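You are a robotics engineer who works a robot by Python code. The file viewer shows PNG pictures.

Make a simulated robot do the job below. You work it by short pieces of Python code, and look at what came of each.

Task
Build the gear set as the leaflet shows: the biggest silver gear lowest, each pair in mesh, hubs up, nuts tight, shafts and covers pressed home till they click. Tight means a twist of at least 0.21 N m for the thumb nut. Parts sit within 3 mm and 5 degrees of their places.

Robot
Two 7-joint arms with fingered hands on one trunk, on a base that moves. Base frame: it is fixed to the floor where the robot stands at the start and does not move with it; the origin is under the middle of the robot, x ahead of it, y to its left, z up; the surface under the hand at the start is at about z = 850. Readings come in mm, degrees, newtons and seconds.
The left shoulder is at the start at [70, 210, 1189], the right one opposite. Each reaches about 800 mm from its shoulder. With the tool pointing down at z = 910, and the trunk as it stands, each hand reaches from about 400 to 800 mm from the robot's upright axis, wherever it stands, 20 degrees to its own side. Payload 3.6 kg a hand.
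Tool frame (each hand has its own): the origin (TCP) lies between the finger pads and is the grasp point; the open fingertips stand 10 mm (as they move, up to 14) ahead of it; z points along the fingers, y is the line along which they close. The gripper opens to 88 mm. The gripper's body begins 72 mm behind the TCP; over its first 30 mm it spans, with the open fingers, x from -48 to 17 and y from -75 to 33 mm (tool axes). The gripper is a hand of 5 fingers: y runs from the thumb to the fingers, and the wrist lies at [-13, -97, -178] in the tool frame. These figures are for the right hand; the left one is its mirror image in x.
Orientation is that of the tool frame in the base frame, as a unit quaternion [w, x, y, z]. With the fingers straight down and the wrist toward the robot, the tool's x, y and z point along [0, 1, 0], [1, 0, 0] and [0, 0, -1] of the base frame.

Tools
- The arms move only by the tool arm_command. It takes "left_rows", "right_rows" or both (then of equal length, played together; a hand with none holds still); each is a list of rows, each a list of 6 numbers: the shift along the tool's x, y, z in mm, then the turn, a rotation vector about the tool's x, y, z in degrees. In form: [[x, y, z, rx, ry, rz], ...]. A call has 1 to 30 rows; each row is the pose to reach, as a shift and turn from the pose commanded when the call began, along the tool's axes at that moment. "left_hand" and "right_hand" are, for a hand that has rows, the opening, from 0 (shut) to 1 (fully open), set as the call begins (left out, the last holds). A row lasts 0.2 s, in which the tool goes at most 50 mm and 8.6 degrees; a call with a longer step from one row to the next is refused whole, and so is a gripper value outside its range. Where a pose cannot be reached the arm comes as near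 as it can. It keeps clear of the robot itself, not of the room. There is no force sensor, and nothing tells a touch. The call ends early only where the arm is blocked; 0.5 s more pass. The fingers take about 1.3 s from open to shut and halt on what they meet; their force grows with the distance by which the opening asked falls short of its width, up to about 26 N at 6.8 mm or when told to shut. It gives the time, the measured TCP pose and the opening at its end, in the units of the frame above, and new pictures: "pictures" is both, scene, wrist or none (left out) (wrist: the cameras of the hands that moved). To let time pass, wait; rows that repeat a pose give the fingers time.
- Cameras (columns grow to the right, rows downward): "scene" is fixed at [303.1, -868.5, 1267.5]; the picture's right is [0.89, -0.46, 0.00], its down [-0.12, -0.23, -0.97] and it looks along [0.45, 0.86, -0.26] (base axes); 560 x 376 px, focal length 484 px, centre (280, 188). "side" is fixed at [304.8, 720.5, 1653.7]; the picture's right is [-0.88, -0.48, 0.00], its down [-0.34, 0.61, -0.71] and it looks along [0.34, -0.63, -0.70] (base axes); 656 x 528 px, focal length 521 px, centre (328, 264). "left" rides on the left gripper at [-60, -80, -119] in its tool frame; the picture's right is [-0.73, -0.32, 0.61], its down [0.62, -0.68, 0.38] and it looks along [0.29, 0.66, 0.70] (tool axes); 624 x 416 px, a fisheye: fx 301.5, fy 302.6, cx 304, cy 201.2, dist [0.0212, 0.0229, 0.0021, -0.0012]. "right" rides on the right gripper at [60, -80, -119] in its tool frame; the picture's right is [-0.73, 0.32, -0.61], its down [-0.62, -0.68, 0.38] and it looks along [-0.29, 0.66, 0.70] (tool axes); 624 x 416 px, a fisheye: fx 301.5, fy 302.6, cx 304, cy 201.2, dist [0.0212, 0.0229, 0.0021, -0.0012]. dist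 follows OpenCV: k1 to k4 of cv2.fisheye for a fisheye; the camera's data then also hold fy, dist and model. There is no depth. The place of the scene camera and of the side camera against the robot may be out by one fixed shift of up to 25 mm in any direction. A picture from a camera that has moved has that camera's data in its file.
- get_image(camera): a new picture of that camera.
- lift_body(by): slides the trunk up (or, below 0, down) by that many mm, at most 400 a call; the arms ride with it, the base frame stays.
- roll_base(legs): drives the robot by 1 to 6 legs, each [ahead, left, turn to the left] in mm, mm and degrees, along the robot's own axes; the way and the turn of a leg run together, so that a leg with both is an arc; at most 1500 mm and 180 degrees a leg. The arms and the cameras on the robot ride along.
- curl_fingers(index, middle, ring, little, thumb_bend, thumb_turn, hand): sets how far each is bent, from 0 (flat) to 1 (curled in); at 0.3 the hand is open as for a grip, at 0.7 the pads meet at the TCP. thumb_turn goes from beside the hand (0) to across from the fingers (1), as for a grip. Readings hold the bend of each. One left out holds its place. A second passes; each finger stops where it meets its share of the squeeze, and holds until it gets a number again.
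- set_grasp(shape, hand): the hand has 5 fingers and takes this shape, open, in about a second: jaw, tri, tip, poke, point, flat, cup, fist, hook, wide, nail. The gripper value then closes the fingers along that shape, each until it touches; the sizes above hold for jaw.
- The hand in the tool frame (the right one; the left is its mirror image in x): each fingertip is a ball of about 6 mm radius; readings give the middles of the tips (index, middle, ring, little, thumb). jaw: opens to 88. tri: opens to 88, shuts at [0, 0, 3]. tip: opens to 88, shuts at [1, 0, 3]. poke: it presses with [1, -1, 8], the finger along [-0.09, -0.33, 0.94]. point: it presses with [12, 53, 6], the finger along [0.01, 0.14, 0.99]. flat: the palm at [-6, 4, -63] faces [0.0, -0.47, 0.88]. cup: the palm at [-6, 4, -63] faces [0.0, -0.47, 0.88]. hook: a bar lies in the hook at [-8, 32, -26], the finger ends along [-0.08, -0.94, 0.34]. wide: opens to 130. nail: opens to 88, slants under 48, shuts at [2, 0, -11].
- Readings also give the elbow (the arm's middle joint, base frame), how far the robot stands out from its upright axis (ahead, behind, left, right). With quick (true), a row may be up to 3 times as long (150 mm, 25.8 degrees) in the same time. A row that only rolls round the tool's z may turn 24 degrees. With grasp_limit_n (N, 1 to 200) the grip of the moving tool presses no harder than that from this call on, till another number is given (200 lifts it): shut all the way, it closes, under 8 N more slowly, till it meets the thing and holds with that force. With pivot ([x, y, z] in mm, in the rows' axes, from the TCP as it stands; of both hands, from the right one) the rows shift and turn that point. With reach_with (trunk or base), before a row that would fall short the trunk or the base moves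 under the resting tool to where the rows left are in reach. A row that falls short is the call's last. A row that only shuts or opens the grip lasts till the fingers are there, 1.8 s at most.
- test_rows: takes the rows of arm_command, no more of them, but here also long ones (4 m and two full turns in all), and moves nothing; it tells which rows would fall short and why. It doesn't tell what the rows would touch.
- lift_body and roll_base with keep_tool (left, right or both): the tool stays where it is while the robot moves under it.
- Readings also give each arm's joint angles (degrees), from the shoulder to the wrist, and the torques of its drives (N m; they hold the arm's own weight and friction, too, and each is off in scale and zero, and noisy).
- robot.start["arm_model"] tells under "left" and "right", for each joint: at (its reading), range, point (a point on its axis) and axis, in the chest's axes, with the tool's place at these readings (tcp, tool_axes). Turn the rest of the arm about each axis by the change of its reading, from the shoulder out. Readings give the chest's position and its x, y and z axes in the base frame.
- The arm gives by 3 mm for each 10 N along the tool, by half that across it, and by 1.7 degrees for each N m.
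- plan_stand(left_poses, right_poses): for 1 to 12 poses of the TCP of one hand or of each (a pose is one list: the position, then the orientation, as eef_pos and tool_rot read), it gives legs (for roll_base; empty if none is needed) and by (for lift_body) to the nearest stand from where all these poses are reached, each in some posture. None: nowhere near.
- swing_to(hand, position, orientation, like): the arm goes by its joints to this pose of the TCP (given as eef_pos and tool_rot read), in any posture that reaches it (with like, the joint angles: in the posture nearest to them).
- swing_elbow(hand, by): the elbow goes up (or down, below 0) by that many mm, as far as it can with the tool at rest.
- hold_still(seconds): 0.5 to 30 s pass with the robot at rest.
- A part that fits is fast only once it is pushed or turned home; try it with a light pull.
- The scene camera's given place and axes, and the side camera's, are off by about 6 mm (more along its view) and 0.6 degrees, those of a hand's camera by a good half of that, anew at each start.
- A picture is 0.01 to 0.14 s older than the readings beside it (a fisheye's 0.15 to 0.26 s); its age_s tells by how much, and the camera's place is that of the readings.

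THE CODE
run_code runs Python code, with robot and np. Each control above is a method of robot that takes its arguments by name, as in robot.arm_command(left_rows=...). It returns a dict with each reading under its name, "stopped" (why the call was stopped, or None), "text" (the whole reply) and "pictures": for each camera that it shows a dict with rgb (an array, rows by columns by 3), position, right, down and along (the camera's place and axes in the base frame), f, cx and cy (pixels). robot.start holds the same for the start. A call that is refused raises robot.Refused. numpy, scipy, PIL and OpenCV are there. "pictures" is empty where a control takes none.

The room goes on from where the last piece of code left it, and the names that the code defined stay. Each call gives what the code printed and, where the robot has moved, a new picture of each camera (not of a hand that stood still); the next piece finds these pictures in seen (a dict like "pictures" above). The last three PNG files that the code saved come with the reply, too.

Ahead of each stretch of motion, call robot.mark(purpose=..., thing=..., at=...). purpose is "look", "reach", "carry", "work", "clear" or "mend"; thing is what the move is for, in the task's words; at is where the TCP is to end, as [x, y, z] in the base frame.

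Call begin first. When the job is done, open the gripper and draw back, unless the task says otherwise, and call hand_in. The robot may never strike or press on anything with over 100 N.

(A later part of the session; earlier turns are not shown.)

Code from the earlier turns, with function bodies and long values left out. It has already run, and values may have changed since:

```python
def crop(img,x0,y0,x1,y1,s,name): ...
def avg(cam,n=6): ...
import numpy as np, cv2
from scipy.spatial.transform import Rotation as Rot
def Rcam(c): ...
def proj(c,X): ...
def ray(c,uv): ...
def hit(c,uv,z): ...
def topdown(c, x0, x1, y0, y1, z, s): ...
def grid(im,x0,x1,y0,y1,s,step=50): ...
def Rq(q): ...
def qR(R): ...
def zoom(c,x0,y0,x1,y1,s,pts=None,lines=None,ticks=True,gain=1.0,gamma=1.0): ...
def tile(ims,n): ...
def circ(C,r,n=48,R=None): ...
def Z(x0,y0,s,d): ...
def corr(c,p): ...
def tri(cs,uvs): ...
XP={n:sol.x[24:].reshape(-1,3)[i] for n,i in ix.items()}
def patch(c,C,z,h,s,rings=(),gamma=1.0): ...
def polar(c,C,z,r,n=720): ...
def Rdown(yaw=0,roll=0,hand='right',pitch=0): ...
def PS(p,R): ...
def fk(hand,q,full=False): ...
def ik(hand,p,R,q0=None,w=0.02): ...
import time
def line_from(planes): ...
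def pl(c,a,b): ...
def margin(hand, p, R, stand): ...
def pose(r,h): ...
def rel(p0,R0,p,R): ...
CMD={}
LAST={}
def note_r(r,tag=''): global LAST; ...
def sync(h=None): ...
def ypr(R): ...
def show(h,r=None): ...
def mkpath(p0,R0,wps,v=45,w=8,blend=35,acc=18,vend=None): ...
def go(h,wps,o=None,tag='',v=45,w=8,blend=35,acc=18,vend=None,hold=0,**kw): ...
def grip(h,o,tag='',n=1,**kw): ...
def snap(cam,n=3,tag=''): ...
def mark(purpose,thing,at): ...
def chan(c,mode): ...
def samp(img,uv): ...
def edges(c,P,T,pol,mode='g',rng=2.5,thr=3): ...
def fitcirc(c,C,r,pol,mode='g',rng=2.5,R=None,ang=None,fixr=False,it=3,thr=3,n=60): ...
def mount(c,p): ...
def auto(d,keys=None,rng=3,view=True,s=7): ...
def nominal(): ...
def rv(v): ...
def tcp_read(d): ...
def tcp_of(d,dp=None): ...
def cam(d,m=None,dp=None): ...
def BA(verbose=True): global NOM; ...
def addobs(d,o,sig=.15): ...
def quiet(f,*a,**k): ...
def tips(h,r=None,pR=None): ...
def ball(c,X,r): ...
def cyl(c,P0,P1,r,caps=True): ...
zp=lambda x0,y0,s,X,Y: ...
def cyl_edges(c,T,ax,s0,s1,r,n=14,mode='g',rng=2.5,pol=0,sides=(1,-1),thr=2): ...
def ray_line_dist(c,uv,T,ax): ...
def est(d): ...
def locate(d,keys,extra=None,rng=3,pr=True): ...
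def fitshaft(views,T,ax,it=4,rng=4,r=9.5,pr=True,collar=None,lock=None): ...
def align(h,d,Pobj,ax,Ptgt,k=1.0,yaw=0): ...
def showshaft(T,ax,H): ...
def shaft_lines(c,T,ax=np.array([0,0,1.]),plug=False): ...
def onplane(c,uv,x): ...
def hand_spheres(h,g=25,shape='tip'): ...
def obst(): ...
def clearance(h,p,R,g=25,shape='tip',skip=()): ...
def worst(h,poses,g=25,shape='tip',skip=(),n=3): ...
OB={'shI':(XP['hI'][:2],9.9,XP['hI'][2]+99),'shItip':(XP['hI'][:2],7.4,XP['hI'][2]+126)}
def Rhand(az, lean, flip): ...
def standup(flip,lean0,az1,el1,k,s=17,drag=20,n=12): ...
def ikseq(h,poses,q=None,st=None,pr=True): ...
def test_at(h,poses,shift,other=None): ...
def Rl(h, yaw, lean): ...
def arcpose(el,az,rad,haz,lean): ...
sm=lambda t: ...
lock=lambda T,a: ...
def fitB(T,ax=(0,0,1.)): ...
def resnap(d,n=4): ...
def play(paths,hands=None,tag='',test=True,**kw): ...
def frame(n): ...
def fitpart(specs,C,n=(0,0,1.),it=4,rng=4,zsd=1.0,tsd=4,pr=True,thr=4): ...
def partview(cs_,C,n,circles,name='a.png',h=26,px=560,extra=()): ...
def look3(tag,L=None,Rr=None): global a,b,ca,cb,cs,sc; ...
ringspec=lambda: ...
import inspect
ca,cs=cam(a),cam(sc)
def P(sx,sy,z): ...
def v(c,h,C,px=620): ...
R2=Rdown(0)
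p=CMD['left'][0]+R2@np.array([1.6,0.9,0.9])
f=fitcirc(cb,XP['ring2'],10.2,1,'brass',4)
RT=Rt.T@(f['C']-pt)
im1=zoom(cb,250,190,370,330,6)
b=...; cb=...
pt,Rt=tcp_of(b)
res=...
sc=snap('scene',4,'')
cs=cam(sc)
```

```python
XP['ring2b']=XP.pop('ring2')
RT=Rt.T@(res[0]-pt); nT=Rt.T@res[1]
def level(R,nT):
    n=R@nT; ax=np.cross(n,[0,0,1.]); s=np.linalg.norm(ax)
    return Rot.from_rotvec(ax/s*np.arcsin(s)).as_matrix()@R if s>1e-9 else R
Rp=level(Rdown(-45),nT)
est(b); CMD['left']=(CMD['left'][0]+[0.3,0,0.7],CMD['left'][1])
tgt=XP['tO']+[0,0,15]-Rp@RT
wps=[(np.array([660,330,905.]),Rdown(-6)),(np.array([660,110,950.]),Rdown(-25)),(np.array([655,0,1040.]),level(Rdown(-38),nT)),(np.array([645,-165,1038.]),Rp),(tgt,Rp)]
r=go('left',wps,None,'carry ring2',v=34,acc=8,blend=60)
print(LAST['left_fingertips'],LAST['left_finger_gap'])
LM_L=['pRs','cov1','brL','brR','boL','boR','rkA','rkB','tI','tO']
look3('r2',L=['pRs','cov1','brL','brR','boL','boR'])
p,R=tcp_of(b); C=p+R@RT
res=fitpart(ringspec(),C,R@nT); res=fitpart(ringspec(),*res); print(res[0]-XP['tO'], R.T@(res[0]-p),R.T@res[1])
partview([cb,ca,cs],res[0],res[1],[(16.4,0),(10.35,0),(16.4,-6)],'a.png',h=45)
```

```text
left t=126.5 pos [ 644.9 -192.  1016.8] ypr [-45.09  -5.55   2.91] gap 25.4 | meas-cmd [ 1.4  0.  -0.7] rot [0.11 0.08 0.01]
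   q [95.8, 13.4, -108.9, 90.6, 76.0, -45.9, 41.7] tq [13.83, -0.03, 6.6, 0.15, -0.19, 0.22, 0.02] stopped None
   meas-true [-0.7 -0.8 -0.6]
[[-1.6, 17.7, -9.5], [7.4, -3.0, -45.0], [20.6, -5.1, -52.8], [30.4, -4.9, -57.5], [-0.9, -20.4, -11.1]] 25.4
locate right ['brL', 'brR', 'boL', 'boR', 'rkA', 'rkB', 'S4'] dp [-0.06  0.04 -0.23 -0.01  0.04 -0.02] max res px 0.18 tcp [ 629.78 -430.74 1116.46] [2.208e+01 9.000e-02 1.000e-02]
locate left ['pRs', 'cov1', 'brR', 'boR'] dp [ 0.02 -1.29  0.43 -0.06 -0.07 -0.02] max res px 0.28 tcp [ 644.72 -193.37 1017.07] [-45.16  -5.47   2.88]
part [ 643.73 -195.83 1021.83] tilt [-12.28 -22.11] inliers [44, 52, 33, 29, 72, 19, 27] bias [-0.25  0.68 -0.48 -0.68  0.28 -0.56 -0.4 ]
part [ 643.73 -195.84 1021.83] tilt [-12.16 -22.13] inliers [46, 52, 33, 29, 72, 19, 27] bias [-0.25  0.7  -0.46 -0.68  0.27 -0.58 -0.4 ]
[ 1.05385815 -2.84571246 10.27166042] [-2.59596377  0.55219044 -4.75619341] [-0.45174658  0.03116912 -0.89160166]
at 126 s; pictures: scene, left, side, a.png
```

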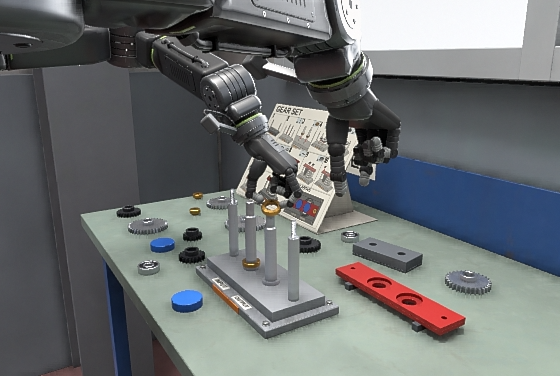

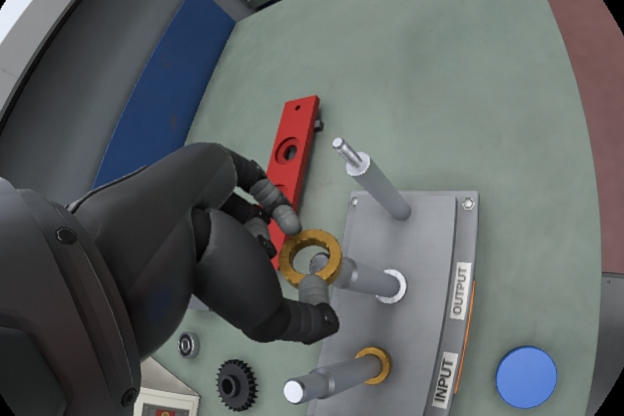

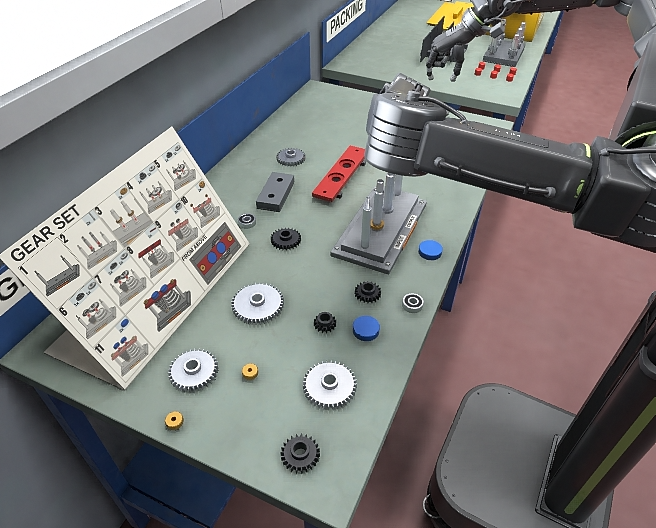

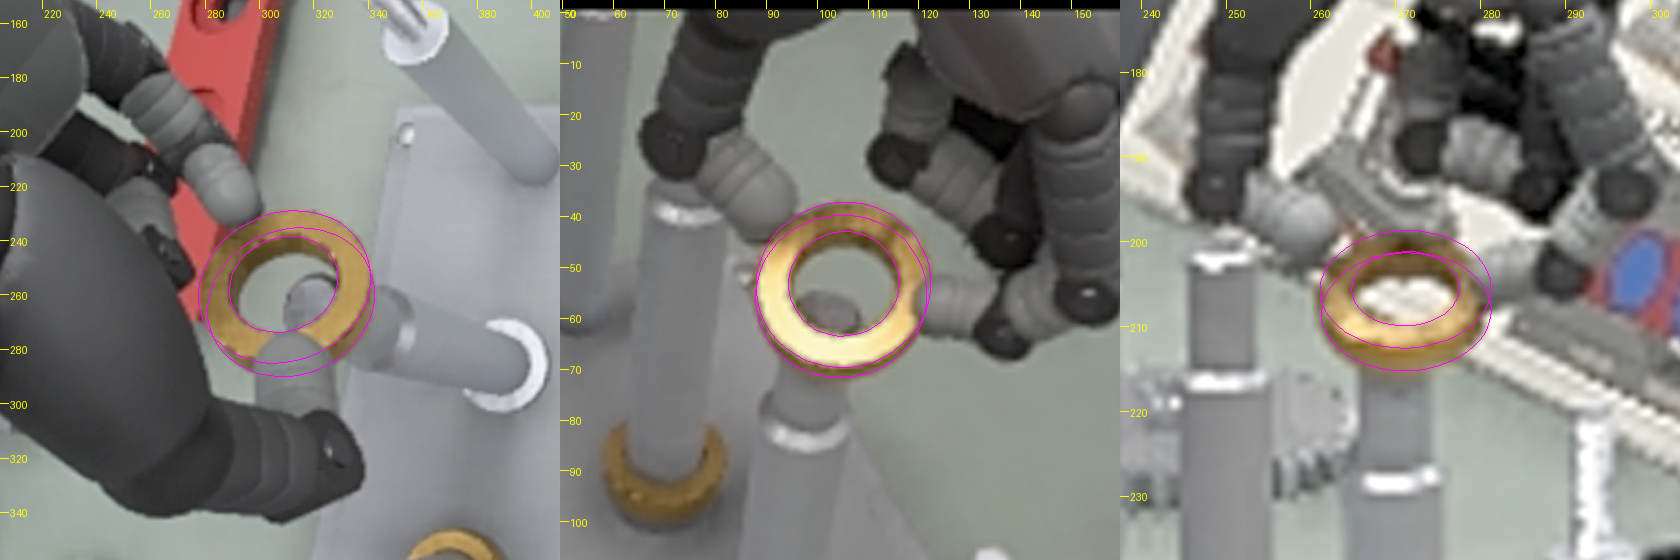

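```python
nT=R.T@res[1]; RT=R.T@(res[0]-p)
p0,R0=CMD['left']; Rq=level(R0,nT)
piv=np.array([-1.25,0.3,-5.0]); P0=p0+R0@piv
from scipy.spatial.transform import Slerp
sl=Slerp([0,1],Rot.from_matrix([R0,Rq]))
d=np.array([-1.2,2.6,0])
path=[]
for s,dz in [(0.2,0),(0.48,-2),(0.76,-6),(1,-12),(1,-18)]:
    Rk=sl(s).as_matrix(); path.append((P0+d+[0,0,dz]-Rk@piv,Rk))
print(ypr(Rq))
mark('carry','brass spacer',path[-1][0])
r=play({'left':path},None,'ring2 on')
print(LAST['left_fingertips'],LAST['left_finger_gap'])
look3('r2',L=['pRs','cov1','brL','brR','boL','boR'])
p,R=tcp_of(b); C=p+R@RT
res=fitpart(ringspec(),C,R@nT,tsd=10); res=fitpart(ringspec(),*res,tsd=10); print(res[0]-XP['tO'], R.T@(res[0]-p),R.T@res[1])
partview([cb,ca,cs],res[0],res[1],[(16.4,0),(10.35,0),(16.4,-6)],'a.png',h=45)
```

```text
[-45.99808116 -17.80580858 -19.51008775]
   meas-true [-0.2 -1.6  0.9]
Traceback (most recent call last):
  File "code91", line 12, in <module>
    r=play({'left':path},None,'ring2 on')
  File "code65", line 6, in play
    try: return _play(paths,hands,tag,test,**kw)
                ~~~~~^^^^^^^^^^^^^^^^^^^^^^^^^^^
  File "code13", line 3, in pose
    def pose(r,h): return np.array(r[h+'_eef_pos'],float),Rq(r[h+'_tool_rot'])
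                                                          ~~^^^^^^^^^^^^^^^^^^
TypeError: 'numpy.ndarray' object is not callable
at 128 s; pictures: scene, left, side
```

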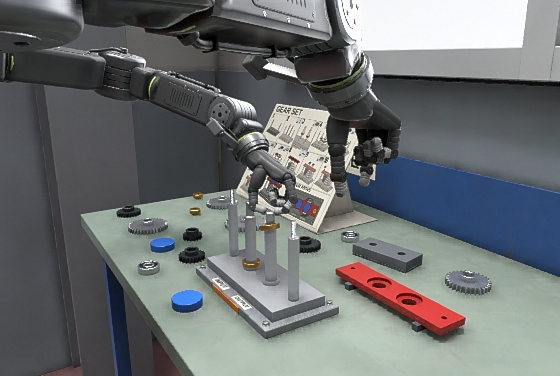

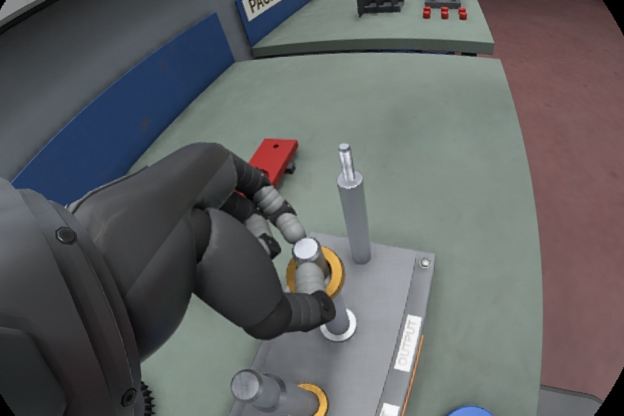

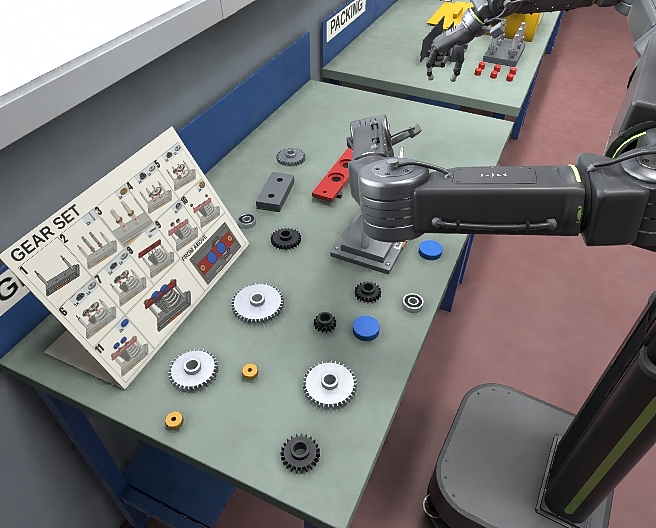

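```python
Rlev=Rq.copy()
def Rq(q): return Rot.from_quat([q[1],q[2],q[3],q[0]]).as_matrix()
print(CMD['left'][0],path[-1][0],LAST['time'],LAST['left_eef_pos'],LAST['left_fingertips'],LAST['left_finger_gap'])
look3('r2',L=['pRs','cov1','brL','brR','boL','boR','tI','tO'])
p,R=tcp_of(b)
res=fitpart(ringspec(),XP['tO']+[0,0,-24],np.array([0,0,1.]),tsd=10,zsd=3); res=fitpart(ringspec(),*res,tsd=10,zsd=3); print(res[0]-XP['tO'],res[1])
print(np.round(tips('left',pR=(p,R))-XP['tO'],1))
partview([cb,ca,cs],res[0],res[1],[(16.4,0),(10.35,0),(16.4,-6)],'a.png',h=45)
```

```text
[ 641.16782116 -191.45448894  999.46486695] [ 641.16782116 -191.45448894  999.46486695] 128.1 [643.0, -192.2, 1000.3] [[-1.8, 11.5, -10.1], [7.4, -3.2, -38.2], [21.1, -6.7, -46.5], [29.6, -6.1, -52.0], [-2.5, -13.1, -11.9]] 14.9
locate right ['brL', 'brR', 'boL', 'boR', 'rkA', 'rkB', 'S4'] dp [-0.12  0.26 -0.21 -0.01  0.05  0.07] max res px 0.15 tcp [ 629.93 -431.02 1116.13] [22.08  0.11  0.07]
locate left ['pRs', 'brR', 'tI', 'tO'] dp [-0.44  0.75 -0.2   0.02 -0.04 -0.05] max res px 0.28 tcp [ 641.76 -191.86 1000.07] [-45.78 -17.72 -19.43]
part [ 642.9  -191.2   987.29] tilt [-1.58 12.44] inliers [41, 24, 23, 37, 38, 36, 30] bias [-0.58  0.07  0.02 -0.74  0.34 -0.7  -0.03]
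part [ 642.89 -191.21  987.29] tilt [-1.64 12.5 ] inliers [40, 23, 22, 37, 37, 36, 30] bias [-0.58  0.08  0.02 -0.74  0.32 -0.69 -0.04]
[  0.22254791   1.78169282 -24.26483634] [-0.02869655  0.21810027  0.97550437]
[[ 9.  -4.9 -1.3]
 [13.3 20.7 19.2]
 [22.3 34.3 20.3]
 [29.9 41.  21.4]
 [-8.  12.9 -0.1]]
at 128 s; pictures: a.png
```

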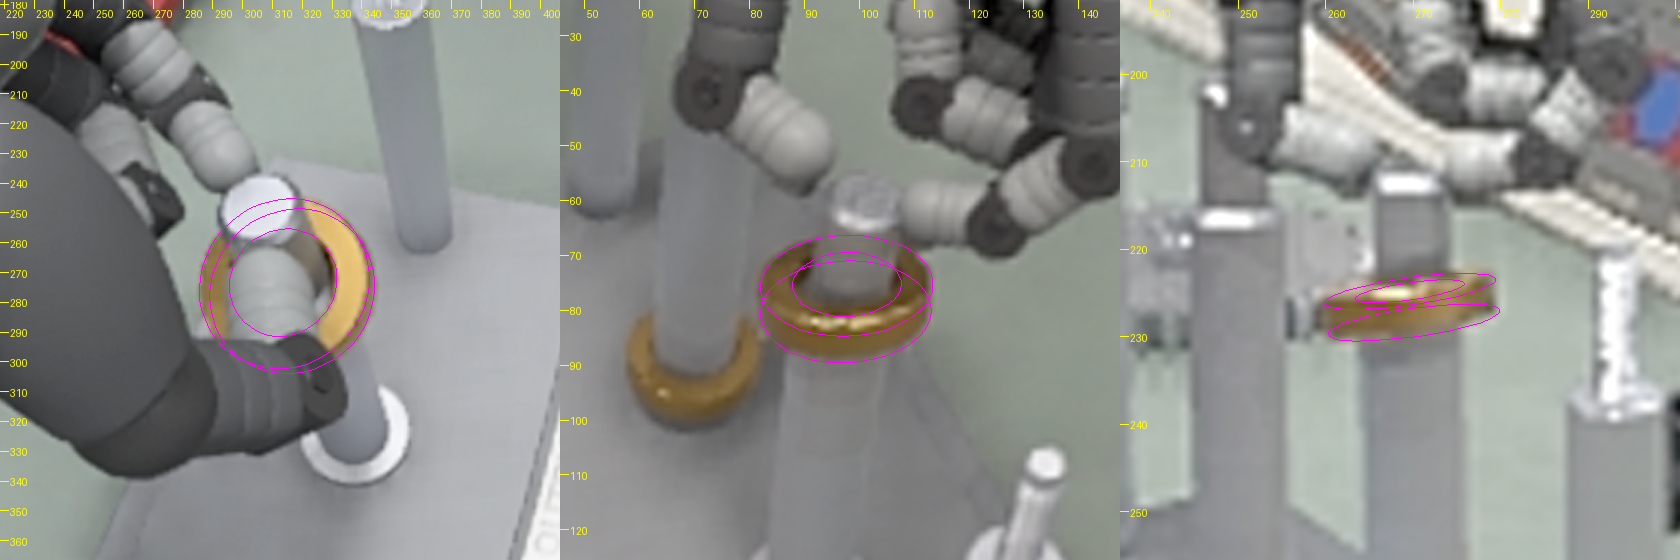

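```python
TH=np.array([-0.5,-28.5,-11.5])
def cl(h,p,R,g,shape='tip',n=4):
    d=clearance(h,p,R,g=g,shape=shape); return [(k,round(float(v[0]),1),np.round(v[1]).tolist()) for k,v in sorted(d.items(),key=lambda kv:kv[1][0])[:n]]
for R_ in [CMD['left'][1],Rl('left',-45,13),Rl('left',-60,26),Rdown(-45)]:
    th=XP['tO']+[-4.5,20,-33]
    print(ypr(R_).round(1),cl('left',th-R_@TH,R_,43))
print(ypr(Rl('left',-45,26)))
```

```text
[-46.  -17.8 -19.5] [('shItip', 7.8, [-0.0, -40.0, -53.0]), ('shO', 12.1, [7.0, 4.0, -26.0]), ('shI', 13.5, [-0.0, -48.0, -30.0]), ('shOtip', 13.9, [7.0, 4.0, -26.0])]
[-45.   -9.2  -9.2] [('shO', 11.2, [7.0, 4.0, -26.0]), ('shOtip', 12.2, [7.0, 4.0, -26.0]), ('shItip', 14.9, [-0.0, -42.0, -48.0]), ('shI', 17.4, [-0.0, -49.0, -25.0])]
[-60.  -22.3 -12.7] [('shO', 7.2, [7.0, 4.0, -26.0]), ('shOtip', 9.0, [7.0, 4.0, -26.0]), ('shItip', 10.6, [-0.0, -44.0, -44.0]), ('shI', 11.6, [-0.0, -49.0, -25.0])]
[-45.   0.   0.] [('shOtip', 7.2, [7.0, -1.0, -42.0]), ('shO', 10.0, [7.0, 4.0, -26.0]), ('shI', 19.2, [-0.0, -51.0, -16.0]), ('shItip', 21.3, [-0.0, -46.0, -39.0])]
[-45.         -18.05773657 -18.05773657]
at 128 s; pictures: none, as the robot has not moved
```

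```python
est(b); CMD['left']=(CMD['left'][0]+[0.3,0,0],CMD['left'][1])
p0,R0=CMD['left']; Rk=Rl('left',-45,14)
dirn=np.array([np.cos(np.radians(104)),np.sin(np.radians(104)),0])
def TP(r_,z,R_=Rk): return XP['tO']+r_*dirn+[0,0,z]-R_@TH
Rh=Rl('left',-45,20)
path=[(p0,R0),(p0+[0,0,1],R0),((p0+TP(28,-5,Rh))/2+[0,0,2],Rl('left',-45.5,23.5)),(TP(28,-12,Rh),Rh),(TP(28,-27),Rk),(TP(26.5,-34.5),Rk)]
for p,R in path[2:]: print(p.round(1),cl('left',p,R,43,n=2))
mark('mend','brass spacer',TP(21,-32))
r=play({'left':path},{'left':0.49},'beside ring2')
print(LAST['left_fingertips'],LAST['left_finger_gap'])
look3('r2',L=['pRs','cov1','brL','brR','boL','boR','tI','tO'])
T=tips('left',pR=tcp_of(b)); print(np.round(T-XP['tO'],1))
def v(c,h,C,px=620,T=None):
    u=proj(c,C); 
    return zoom(c,int(u[0])-h,int(u[1])-h,int(u[0])+h,int(u[1])+h,px/2/h,lines=None if T is None else [ball(c,T[0],6),ball(c,T[4],6)])
tile([v(ca,40,res[0],T=T),v(cs,28,res[0],T=T),v(cb,70,res[0],T=T)],3).save('a.png')
```

```text
[ 647.8 -190.1  999.8] [('shOtip', 11.9, [7.0, 4.0, -26.0]), ('shItip', 17.2, [-0.0, -49.0, -25.0])]
[ 653.6 -188.4  988.6] [('shItip', 10.7, [-0.0, -48.0, -30.0]), ('shOtip', 13.6, [7.0, 4.0, -26.0])]
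[ 654.4 -187.6  973.3] [('shItip', 8.9, [-0.0, -44.0, -44.0]), ('shOtip', 12.5, [7.0, 4.0, -26.0])]
[ 654.8 -189.1  965.8] [('shItip', 8.9, [-0.0, -42.0, -48.0]), ('shO', 10.6, [7.0, 4.0, -26.0])]
left t=130.3 pos [ 655.6 -188.1  967. ] ypr [-45.07  -9.84 -10.01] gap 43.9 | meas-cmd [0.8 1.  1.2] rot [-0.17 -0.02 -0.07]
   q [84.8, 18.4, -107.2, 85.5, 79.2, -31.8, 33.0] tq [13.65, -1.38, 6.19, 0.71, -0.14, 0.44, 0.06] stopped None
   meas-true [-0.4 -0.3  1.9]
[[0.3, 27.4, -10.7], [7.4, -3.2, -38.2], [21.1, -6.7, -46.5], [29.6, -6.1, -52.0], [-1.1, -26.5, -12.7]] 43.9
locate right ['brL', 'brR', 'boL', 'boR', 'rkA', 'rkB', 'S4'] dp [-0.15  0.01 -0.25 -0.02  0.05  0.03] max res px 0.18 tcp [ 629.78 -430.73 1116.43] [22.05  0.08  0.  ]
locate left ['pRs', 'brR', 'boR', 'tI', 'tO'] dp [-0.31  0.12  0.84  0.03  0.03 -0.09] max res px 0.18 tcp [ 654.84 -188.66  967.06] [-45.13  -9.89  -9.92]
[[ 33.5 -13.  -34.2]
 [ 21.6  18.2  -9.2]
 [ 29.9  31.5  -4.5]
 [ 37.1  37.9  -1.3]
 [ -5.1  24.5 -31.9]]
at 130 s; pictures: scene, left, side, a.png
```

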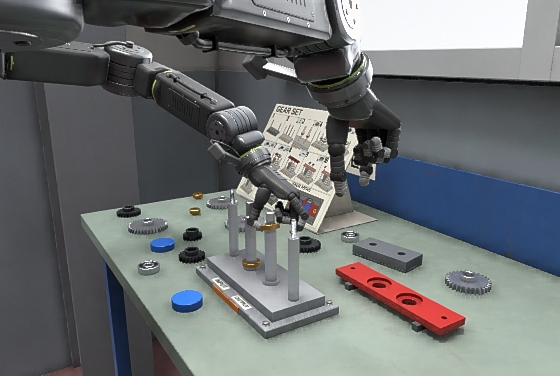

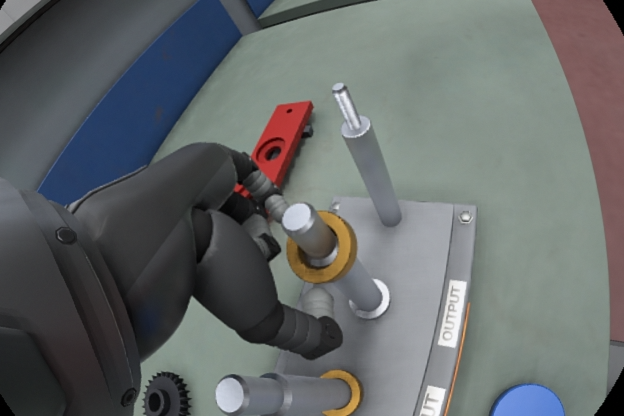

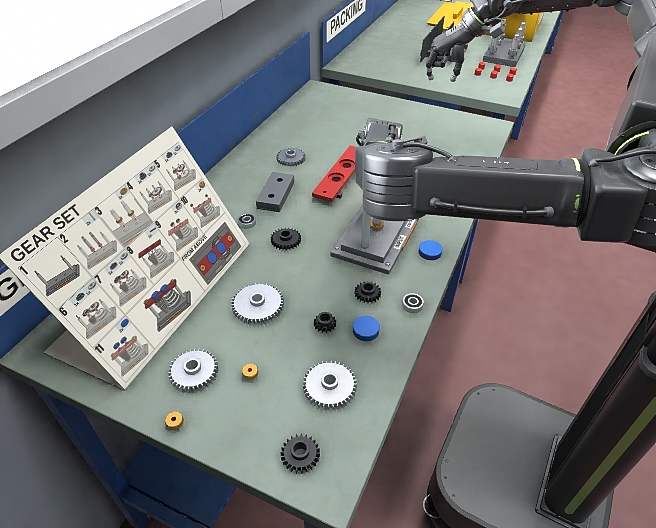

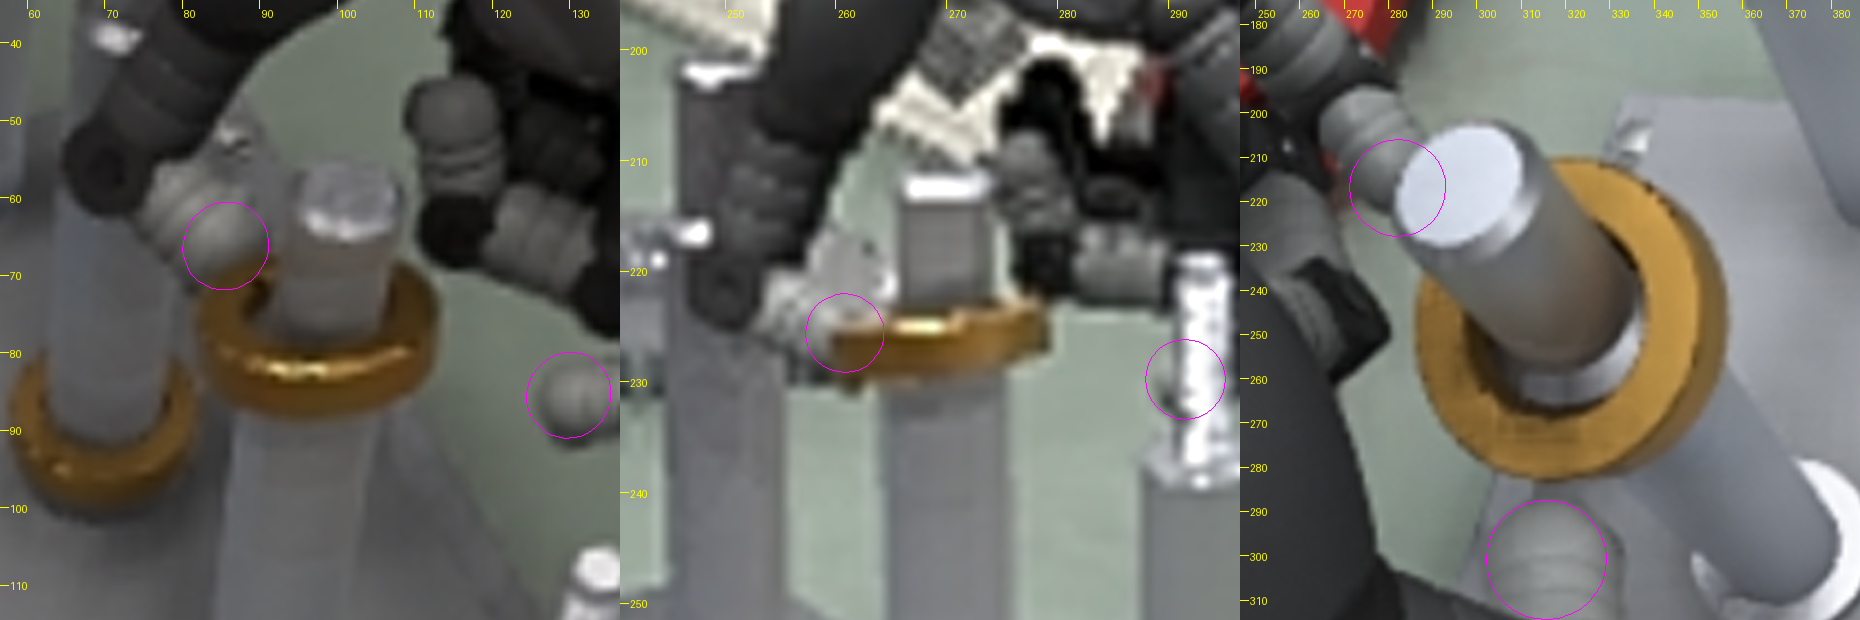

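```python
pc=CMD['left'][0].copy()
path=[pc+[0,0,-2.8],pc-2.3*dirn+[0,0,-2.8],pc-3.3*dirn+[0,0,-1.5],pc-3.6*dirn+[0,0,0]]
r=play({'left':[(p,Rk) for p in path]},None,'lift low side 2')
print(LAST['left_fingertips'],LAST['left_finger_gap'])
look3('r2',L=['pRs','cov1','brL','brR','boL','boR','tI','tO'])
T=tips('left',pR=tcp_of(b)); print(np.round(T-XP['tO'],1))
res2=fitpart(ringspec(),res[0],res[1],zsd=3,tsd=10); print(res2[0]-XP['tO'],res2[1])
tile([v(ca,40,res[0]),v(cs,28,res[0]),v(cb,70,res[0])],3).save('a.png')
```

```text
left t=131.4 pos [ 656.5 -192.2  963.9] ypr [-45.07  -9.84 -10.01] gap 43.9 | meas-cmd [ 0.8  0.3 -1.9] rot [-0.17 -0.02 -0.07]
   q [85.4, 17.4, -108.3, 84.7, 80.0, -30.9, 33.2] tq [14.64, -0.86, 6.79, 0.73, -0.01, 0.39, -0.01] stopped None
   meas-true [-0.3 -0.9 -1.2]
[[0.3, 27.4, -10.7], [7.4, -3.2, -38.2], [21.1, -6.7, -46.5], [29.6, -6.1, -52.0], [-1.1, -26.5, -12.7]] 43.9
locate right ['brL', 'brR', 'boL', 'boR', 'rkA', 'rkB', 'S4'] dp [-0.12  0.27 -0.21 -0.    0.04  0.04] max res px 0.18 tcp [ 629.71 -430.56 1116.47] [2.207e+01 9.000e-02 2.000e-02]
locate left ['pRs', 'brR', 'boR', 'tI', 'tO'] dp [-0.29  0.37  0.09  0.04 -0.   -0.03] max res px 0.17 tcp [ 655.73 -192.07  964.6 ] [-45.11  -9.87  -9.9 ]
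[[ 34.4 -16.4 -36.6]
 [ 22.4  14.8 -11.7]
 [ 30.8  28.1  -7. ]
 [ 38.   34.4  -3.7]
 [ -4.2  21.1 -34.4]]
part [ 641.67 -192.41  987.06] tilt [-1.62 12.54] inliers [22, 35, 9, 28, 33] bias [-0.79  0.04  0.01 -0.95 -0.02]
[ -1.00677831   0.58165277 -24.49159412] [-0.02836041  0.21878943  0.97535987]
at 132 s; pictures: scene, left, side, a.png
```

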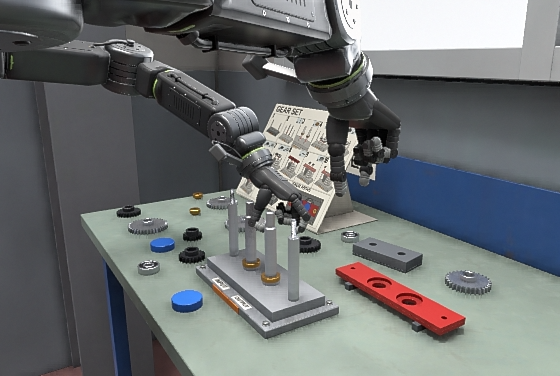

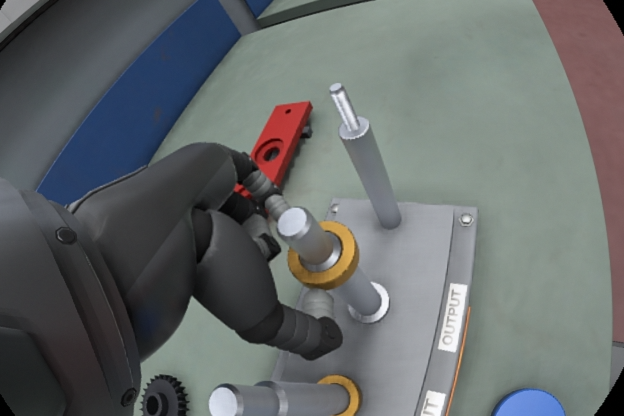

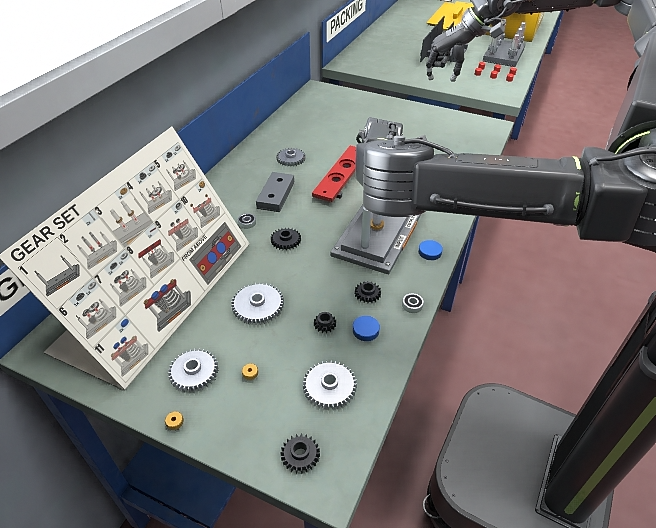

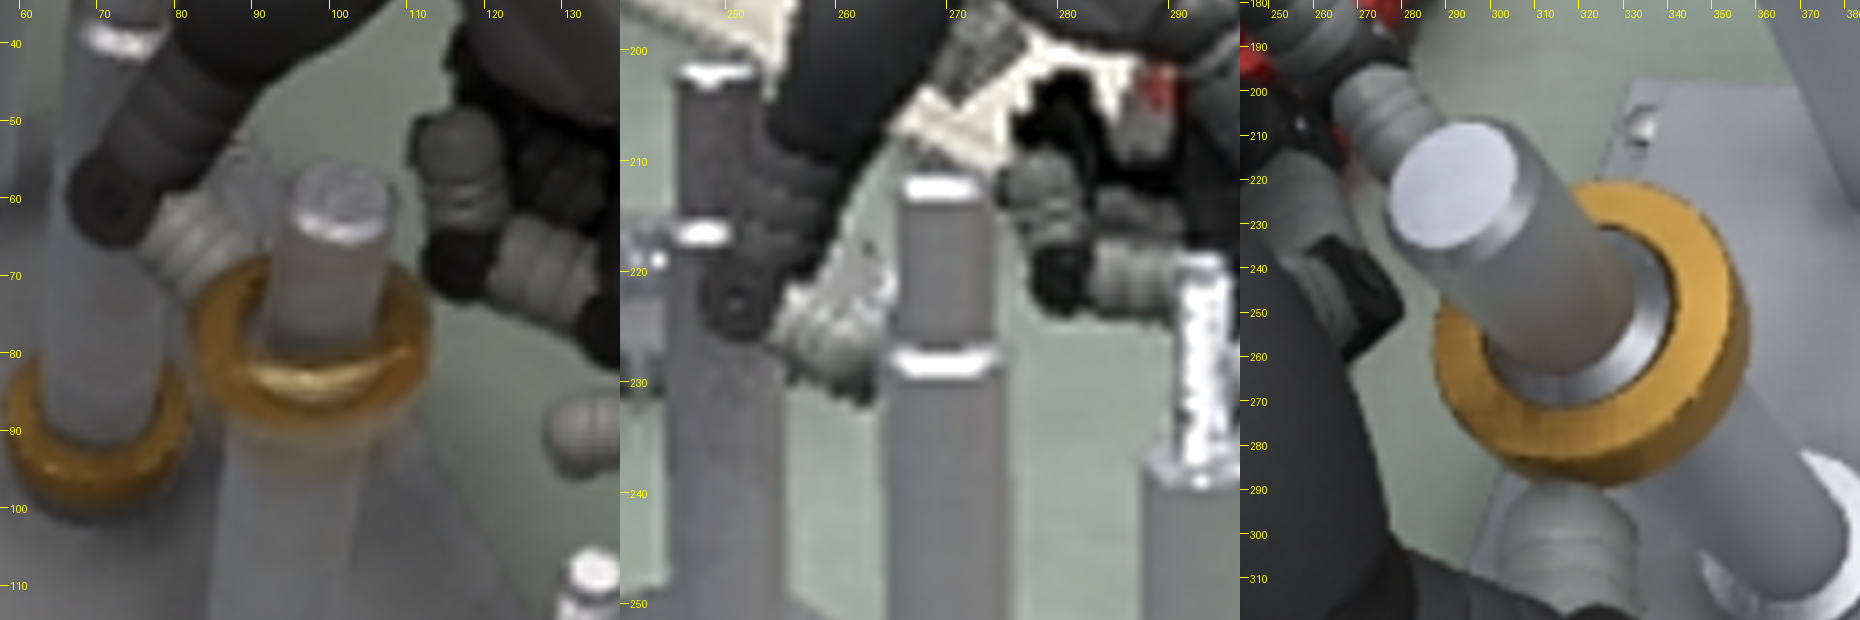

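```python
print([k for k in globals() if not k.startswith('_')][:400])
print(OB)
RP=Rl('left',-72,34); PIN=np.array([-0.8,0.7,3.0])
for nm in ['hI','hO']:
    for z in [120,80,50,27]:
        p=XP[nm]+[0,0,z]-RP@PIN
        print(nm,z,cl('left',p,RP,30),cl('left',p,RP,44,n=1))
```

```text
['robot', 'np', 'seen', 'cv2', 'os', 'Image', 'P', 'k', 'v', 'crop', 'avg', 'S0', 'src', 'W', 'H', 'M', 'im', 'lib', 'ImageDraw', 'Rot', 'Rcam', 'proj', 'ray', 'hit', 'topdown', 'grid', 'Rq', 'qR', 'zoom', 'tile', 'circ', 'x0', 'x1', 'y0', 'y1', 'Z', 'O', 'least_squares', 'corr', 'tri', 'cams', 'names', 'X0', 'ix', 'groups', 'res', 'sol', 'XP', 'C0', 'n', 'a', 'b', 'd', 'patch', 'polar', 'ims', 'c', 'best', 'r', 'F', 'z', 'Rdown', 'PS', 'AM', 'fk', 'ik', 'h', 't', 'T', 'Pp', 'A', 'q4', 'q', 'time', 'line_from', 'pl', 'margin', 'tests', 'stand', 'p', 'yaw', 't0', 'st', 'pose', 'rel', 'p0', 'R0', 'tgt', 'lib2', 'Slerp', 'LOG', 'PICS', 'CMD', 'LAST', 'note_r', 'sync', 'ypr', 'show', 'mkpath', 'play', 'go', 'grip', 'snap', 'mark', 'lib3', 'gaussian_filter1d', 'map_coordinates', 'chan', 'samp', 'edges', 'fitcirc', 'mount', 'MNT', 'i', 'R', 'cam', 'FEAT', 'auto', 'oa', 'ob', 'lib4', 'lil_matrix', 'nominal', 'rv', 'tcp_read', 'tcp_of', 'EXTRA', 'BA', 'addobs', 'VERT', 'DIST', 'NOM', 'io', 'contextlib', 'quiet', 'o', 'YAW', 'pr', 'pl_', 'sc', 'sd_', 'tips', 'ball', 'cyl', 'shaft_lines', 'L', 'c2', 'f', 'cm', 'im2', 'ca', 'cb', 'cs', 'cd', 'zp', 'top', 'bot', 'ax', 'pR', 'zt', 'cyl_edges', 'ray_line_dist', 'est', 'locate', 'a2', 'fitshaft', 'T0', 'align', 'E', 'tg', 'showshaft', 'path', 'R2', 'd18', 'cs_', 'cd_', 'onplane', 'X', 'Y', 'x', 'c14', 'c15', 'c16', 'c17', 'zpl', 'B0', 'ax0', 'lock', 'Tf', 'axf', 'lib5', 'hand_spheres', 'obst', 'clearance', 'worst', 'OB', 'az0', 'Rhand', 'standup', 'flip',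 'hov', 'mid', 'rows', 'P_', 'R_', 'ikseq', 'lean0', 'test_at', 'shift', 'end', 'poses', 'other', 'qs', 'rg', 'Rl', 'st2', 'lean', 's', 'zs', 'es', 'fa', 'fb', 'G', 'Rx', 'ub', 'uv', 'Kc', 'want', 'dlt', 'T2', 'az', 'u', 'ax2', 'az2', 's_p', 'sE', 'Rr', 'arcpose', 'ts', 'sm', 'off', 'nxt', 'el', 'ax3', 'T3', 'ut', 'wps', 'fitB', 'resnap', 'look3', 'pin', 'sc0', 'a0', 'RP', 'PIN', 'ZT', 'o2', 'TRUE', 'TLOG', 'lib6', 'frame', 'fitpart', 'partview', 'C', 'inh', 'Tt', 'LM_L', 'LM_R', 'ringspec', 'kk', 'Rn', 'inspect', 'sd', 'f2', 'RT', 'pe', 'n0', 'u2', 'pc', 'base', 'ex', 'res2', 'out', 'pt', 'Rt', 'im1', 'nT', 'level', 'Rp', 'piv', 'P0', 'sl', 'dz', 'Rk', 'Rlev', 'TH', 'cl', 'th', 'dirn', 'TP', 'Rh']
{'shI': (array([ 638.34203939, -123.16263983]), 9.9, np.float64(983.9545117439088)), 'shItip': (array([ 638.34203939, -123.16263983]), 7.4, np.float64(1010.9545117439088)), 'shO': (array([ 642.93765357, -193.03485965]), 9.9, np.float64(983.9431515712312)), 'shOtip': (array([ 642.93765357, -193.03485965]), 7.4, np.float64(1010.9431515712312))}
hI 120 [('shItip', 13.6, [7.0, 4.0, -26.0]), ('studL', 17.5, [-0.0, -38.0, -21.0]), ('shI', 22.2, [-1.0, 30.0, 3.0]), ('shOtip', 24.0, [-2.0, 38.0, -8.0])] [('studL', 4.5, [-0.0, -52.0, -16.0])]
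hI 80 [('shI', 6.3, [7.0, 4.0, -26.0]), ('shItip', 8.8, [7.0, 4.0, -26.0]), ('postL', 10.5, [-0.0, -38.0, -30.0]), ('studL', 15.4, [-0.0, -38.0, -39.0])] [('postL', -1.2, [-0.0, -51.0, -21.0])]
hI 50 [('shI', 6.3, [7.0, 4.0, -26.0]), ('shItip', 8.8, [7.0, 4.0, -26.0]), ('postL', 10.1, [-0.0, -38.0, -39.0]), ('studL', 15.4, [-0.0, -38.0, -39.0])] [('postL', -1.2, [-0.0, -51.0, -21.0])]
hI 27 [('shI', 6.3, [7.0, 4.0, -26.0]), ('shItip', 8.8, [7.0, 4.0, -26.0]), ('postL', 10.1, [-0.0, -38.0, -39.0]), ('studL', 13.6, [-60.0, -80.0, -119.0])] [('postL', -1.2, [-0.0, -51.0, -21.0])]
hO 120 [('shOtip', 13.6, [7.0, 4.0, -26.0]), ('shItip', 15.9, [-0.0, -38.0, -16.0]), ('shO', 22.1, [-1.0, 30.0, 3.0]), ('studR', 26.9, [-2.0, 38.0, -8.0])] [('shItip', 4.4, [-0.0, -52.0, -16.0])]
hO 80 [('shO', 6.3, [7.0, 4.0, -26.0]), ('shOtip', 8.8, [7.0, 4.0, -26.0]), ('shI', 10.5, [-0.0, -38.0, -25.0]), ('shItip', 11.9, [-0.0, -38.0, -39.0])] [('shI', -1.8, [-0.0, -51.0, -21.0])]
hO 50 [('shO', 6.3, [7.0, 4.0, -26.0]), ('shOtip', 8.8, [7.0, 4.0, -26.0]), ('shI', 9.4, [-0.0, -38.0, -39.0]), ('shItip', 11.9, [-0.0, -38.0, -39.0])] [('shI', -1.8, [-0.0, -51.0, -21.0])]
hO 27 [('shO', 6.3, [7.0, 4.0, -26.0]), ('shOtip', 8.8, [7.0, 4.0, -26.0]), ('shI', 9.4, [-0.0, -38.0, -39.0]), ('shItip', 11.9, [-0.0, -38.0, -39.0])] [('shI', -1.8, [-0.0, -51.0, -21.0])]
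at 132 s; pictures: none, as the robot has not moved
```

```python
for nm in ['hI','hO']:
    for z in [80,27]:
        p=XP[nm]+[0,0,z]-RP@PIN
        print(nm,z,cl('left',p,RP,21),cl('left',p,RP,25,n=2))
S=hand_spheres('left',21,'tip') if len(inspect.signature(hand_spheres).parameters)>=3 else None
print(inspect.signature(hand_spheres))
for nm in ['hI','hO']:
    ikseq('left',[(XP[nm]+[0,0,z]-RP@PIN,RP) for z in [155,27]])
for g,yaws in [('B1',[-60,-45,-30]),('S1',[-60,-45,-30]),('B2',[-72,-60,-45]),('S2',[-45,-20,0]),('B3',[-20,0,20]),('S3',[-30,-10,10]),('B4',[-72,-55,-40])]:
    print(g)
    for yw in yaws:
        R_=Rl('left',yw,34); ikseq('left',[(XP[g]+[0,0,-3]-R_@PIN,R_)])
```

```text
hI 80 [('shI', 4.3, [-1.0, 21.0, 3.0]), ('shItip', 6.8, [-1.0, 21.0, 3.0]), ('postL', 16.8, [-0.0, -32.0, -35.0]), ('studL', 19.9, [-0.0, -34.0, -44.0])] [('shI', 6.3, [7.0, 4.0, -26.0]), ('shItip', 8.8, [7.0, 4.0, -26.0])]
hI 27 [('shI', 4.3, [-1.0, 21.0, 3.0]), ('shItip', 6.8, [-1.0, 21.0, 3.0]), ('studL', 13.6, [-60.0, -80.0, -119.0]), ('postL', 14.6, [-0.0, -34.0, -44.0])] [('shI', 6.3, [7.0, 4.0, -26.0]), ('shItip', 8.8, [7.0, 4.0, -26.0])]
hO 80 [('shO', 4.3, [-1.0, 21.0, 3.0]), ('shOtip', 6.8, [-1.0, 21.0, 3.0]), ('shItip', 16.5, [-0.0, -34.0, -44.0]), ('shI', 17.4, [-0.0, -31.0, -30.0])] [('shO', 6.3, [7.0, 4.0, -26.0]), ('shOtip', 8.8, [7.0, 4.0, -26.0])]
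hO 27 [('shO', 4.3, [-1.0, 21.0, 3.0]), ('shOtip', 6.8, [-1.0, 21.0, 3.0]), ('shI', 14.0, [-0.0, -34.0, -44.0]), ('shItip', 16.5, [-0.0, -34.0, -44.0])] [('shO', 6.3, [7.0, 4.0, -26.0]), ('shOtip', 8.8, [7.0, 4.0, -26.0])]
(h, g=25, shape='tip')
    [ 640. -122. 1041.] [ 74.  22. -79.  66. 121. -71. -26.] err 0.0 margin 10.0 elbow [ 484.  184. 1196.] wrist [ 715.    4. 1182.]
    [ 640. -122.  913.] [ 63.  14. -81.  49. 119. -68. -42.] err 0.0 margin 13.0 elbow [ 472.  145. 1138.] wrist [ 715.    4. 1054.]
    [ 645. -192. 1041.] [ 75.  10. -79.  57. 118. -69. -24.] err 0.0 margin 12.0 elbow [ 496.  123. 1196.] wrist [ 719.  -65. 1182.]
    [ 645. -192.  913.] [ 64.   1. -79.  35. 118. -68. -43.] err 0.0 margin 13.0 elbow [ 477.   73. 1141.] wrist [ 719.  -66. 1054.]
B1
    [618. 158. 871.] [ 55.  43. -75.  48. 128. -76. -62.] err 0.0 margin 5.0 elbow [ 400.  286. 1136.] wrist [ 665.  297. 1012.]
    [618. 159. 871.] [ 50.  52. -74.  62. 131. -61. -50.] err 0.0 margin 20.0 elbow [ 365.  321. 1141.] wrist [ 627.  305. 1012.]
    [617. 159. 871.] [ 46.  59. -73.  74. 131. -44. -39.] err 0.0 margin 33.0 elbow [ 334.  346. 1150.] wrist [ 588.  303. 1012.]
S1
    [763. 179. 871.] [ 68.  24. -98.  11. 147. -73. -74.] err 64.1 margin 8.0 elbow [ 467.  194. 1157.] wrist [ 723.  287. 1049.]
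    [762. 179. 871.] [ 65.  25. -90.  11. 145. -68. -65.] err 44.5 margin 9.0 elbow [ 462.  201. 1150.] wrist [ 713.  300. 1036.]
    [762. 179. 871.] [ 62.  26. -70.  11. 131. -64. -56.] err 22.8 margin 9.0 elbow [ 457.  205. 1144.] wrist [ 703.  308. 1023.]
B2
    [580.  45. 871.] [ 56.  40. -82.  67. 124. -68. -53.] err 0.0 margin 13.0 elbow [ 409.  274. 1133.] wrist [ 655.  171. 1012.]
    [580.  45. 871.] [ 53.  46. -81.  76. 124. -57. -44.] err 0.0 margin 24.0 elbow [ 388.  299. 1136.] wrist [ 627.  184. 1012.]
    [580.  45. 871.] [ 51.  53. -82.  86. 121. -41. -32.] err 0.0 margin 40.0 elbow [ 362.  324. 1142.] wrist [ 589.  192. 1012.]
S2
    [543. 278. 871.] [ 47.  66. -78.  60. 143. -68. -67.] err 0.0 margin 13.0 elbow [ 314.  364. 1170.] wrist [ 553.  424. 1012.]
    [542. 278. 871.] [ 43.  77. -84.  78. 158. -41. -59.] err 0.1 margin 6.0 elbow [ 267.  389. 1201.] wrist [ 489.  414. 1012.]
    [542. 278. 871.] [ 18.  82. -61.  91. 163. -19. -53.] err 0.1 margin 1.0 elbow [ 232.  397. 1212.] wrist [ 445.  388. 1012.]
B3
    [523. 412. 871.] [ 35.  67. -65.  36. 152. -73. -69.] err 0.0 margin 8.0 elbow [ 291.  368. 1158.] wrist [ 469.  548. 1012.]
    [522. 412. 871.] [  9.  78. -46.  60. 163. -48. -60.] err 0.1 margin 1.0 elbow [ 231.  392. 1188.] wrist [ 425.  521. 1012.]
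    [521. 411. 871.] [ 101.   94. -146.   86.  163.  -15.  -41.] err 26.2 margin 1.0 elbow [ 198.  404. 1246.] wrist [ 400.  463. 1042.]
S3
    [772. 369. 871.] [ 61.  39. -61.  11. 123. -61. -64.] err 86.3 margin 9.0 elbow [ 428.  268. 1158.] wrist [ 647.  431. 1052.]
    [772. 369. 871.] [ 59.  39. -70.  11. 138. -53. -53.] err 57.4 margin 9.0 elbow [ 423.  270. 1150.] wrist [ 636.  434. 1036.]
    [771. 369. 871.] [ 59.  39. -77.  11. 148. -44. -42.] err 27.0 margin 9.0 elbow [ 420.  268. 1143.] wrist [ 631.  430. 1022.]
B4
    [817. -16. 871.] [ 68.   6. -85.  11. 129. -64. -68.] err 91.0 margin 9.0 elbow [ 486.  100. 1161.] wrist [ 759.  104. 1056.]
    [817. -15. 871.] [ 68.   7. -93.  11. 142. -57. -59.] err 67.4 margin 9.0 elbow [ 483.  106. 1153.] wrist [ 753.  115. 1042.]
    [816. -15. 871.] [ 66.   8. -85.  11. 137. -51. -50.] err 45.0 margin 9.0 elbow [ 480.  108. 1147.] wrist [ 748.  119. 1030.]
at 132 s; pictures: none, as the robot has not moved
```

```python
o_=ik('left',XP['hI']+[0,0,100],RP); print(o_)
o_=ikseq('left',[(XP['hI']+[0,0,100],RP)],pr=False); print(o_)
print(np.round(robot.start['arm_model']['left']['range']))
print(LAST['robot x, y, heading'],LAST['chest position'],LAST['left_joint angles'])
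```

```text
(array([144.79850539,  -8.74166423, -21.22251748,  11.12868439,
        86.59850565, -28.62548826,  34.86032668]), np.float64(503.2774052976106))
[array([ 68.92709299,  19.69675835, -79.89641048,  61.80216648,
       119.24643513, -68.39221854, -31.39265697])]
[[ -66.  170.]
 [ -23.  147.]
 [-147.  147.]
 [   2.  144.]
 [-164.  164.]
 [ -81.   81.]
 [-172.  172.]]
[128.9, -116.1, -0.7] [130.9, -114.3, 1270.2] [85.4, 17.4, -108.3, 84.7, 80.0, -30.9, 33.2]
at 132 s; pictures: none, as the robot has not moved
```

```python
RG=np.array(robot.start['arm_model']['left']['range'],float)
def solve(h,p,R,dl,q0):
    q,e=ik(h,np.array(p)-dl,R,np.array(q0,float))
    rg=np.array(robot.start['arm_model'][h]['range'],float)
    m=np.minimum(q-rg[:,0],rg[:,1]-q); m[3]=min(q[3]-15,rg[3,1]-q[3])
    return q,e,m.min()
q0=[60,45,-80,70,120,-55,-35]
t0=time.time()
out=[]
for dx,dy,dz in [(60,60,-60),(100,60,-60),(100,120,-60),(100,120,-20),(140,100,-40),(140,160,-40),(100,160,-80),(60,120,-100),(130,130,-90)]:
    dl=np.array([dx,dy,dz],float); row=[]
    for nm,z in [('hI',160),('hI',27),('hO',160),('hO',27)]:
        q,e,m=solve('left',XP[nm]+[0,0,z]-RP@PIN,RP,dl,q0); row.append('%s%d:%s'%(nm,z,round(m) if e<1 else 'X'))
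    for g in ['B1','S1','B2','S2','B3','S3','B4']:
        best=(-99,0)
        for yw in [-60,-40,-20,0,20]:
            R_=Rl('left',yw,34); q,e,m=solve('left',XP[g]+[0,0,-3]-R_@PIN,R_,dl,q0)
            if e<1 and min(m,20)>best[0]: best=(min(m,20),yw)
        row.append('%s:%d@%d'%(g,*best))
    print(dl,row)
print(time.time()-t0)
```

```text
[ 60.  60. -60.] ['hI160:X', 'hI27:X', 'hO160:X', 'hO27:X', 'B1:-99@0', 'S1:-99@0', 'B2:-99@0', 'S2:-99@0', 'B3:-99@0', 'S3:-99@0', 'B4:-99@0']
[100.  60. -60.] ['hI160:X', 'hI27:X', 'hO160:X', 'hO27:X', 'B1:-99@0', 'S1:-99@0', 'B2:-99@0', 'S2:-99@0', 'B3:-99@0', 'S3:-99@0', 'B4:-99@0']
[100. 120. -60.] ['hI160:X', 'hI27:X', 'hO160:X', 'hO27:X', 'B1:-99@0', 'S1:-99@0', 'B2:-99@0', 'S2:-99@0', 'B3:-99@0', 'S3:-99@0', 'B4:-99@0']
[100. 120. -20.] ['hI160:X', 'hI27:X', 'hO160:X', 'hO27:X', 'B1:-99@0', 'S1:-99@0', 'B2:-99@0', 'S2:-99@0', 'B3:-99@0', 'S3:-99@0', 'B4:-99@0']
[140. 100. -40.] ['hI160:X', 'hI27:X', 'hO160:X', 'hO27:X', 'B1:-99@0', 'S1:-99@0', 'B2:-99@0', 'S2:-99@0', 'B3:-99@0', 'S3:-99@0', 'B4:-99@0']
[140. 160. -40.] ['hI160:X', 'hI27:X', 'hO160:X', 'hO27:X', 'B1:-99@0', 'S1:-99@0', 'B2:-99@0', 'S2:-99@0', 'B3:-99@0', 'S3:-99@0', 'B4:-99@0']
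[100. 160. -80.] ['hI160:X', 'hI27:X', 'hO160:X', 'hO27:X', 'B1:-99@0', 'S1:-99@0', 'B2:-99@0', 'S2:-99@0', 'B3:-99@0', 'S3:-99@0', 'B4:-99@0']
[  60.  120. -100.] ['hI160:X', 'hI27:X', 'hO160:X', 'hO27:X', 'B1:-99@0', 'S1:-99@0', 'B2:-99@0', 'S2:-99@0', 'B3:-99@0', 'S3:-99@0', 'B4:-99@0']
[130. 130. -90.] ['hI160:X', 'hI27:X', 'hO160:X', 'hO27:X', 'B1:-99@0', 'S1:-99@0', 'B2:-99@0', 'S2:-99@0', 'B3:-99@0', 'S3:-99@0', 'B4:-99@0']
40.11236119270325
at 132 s; pictures: none, as the robot has not moved
```

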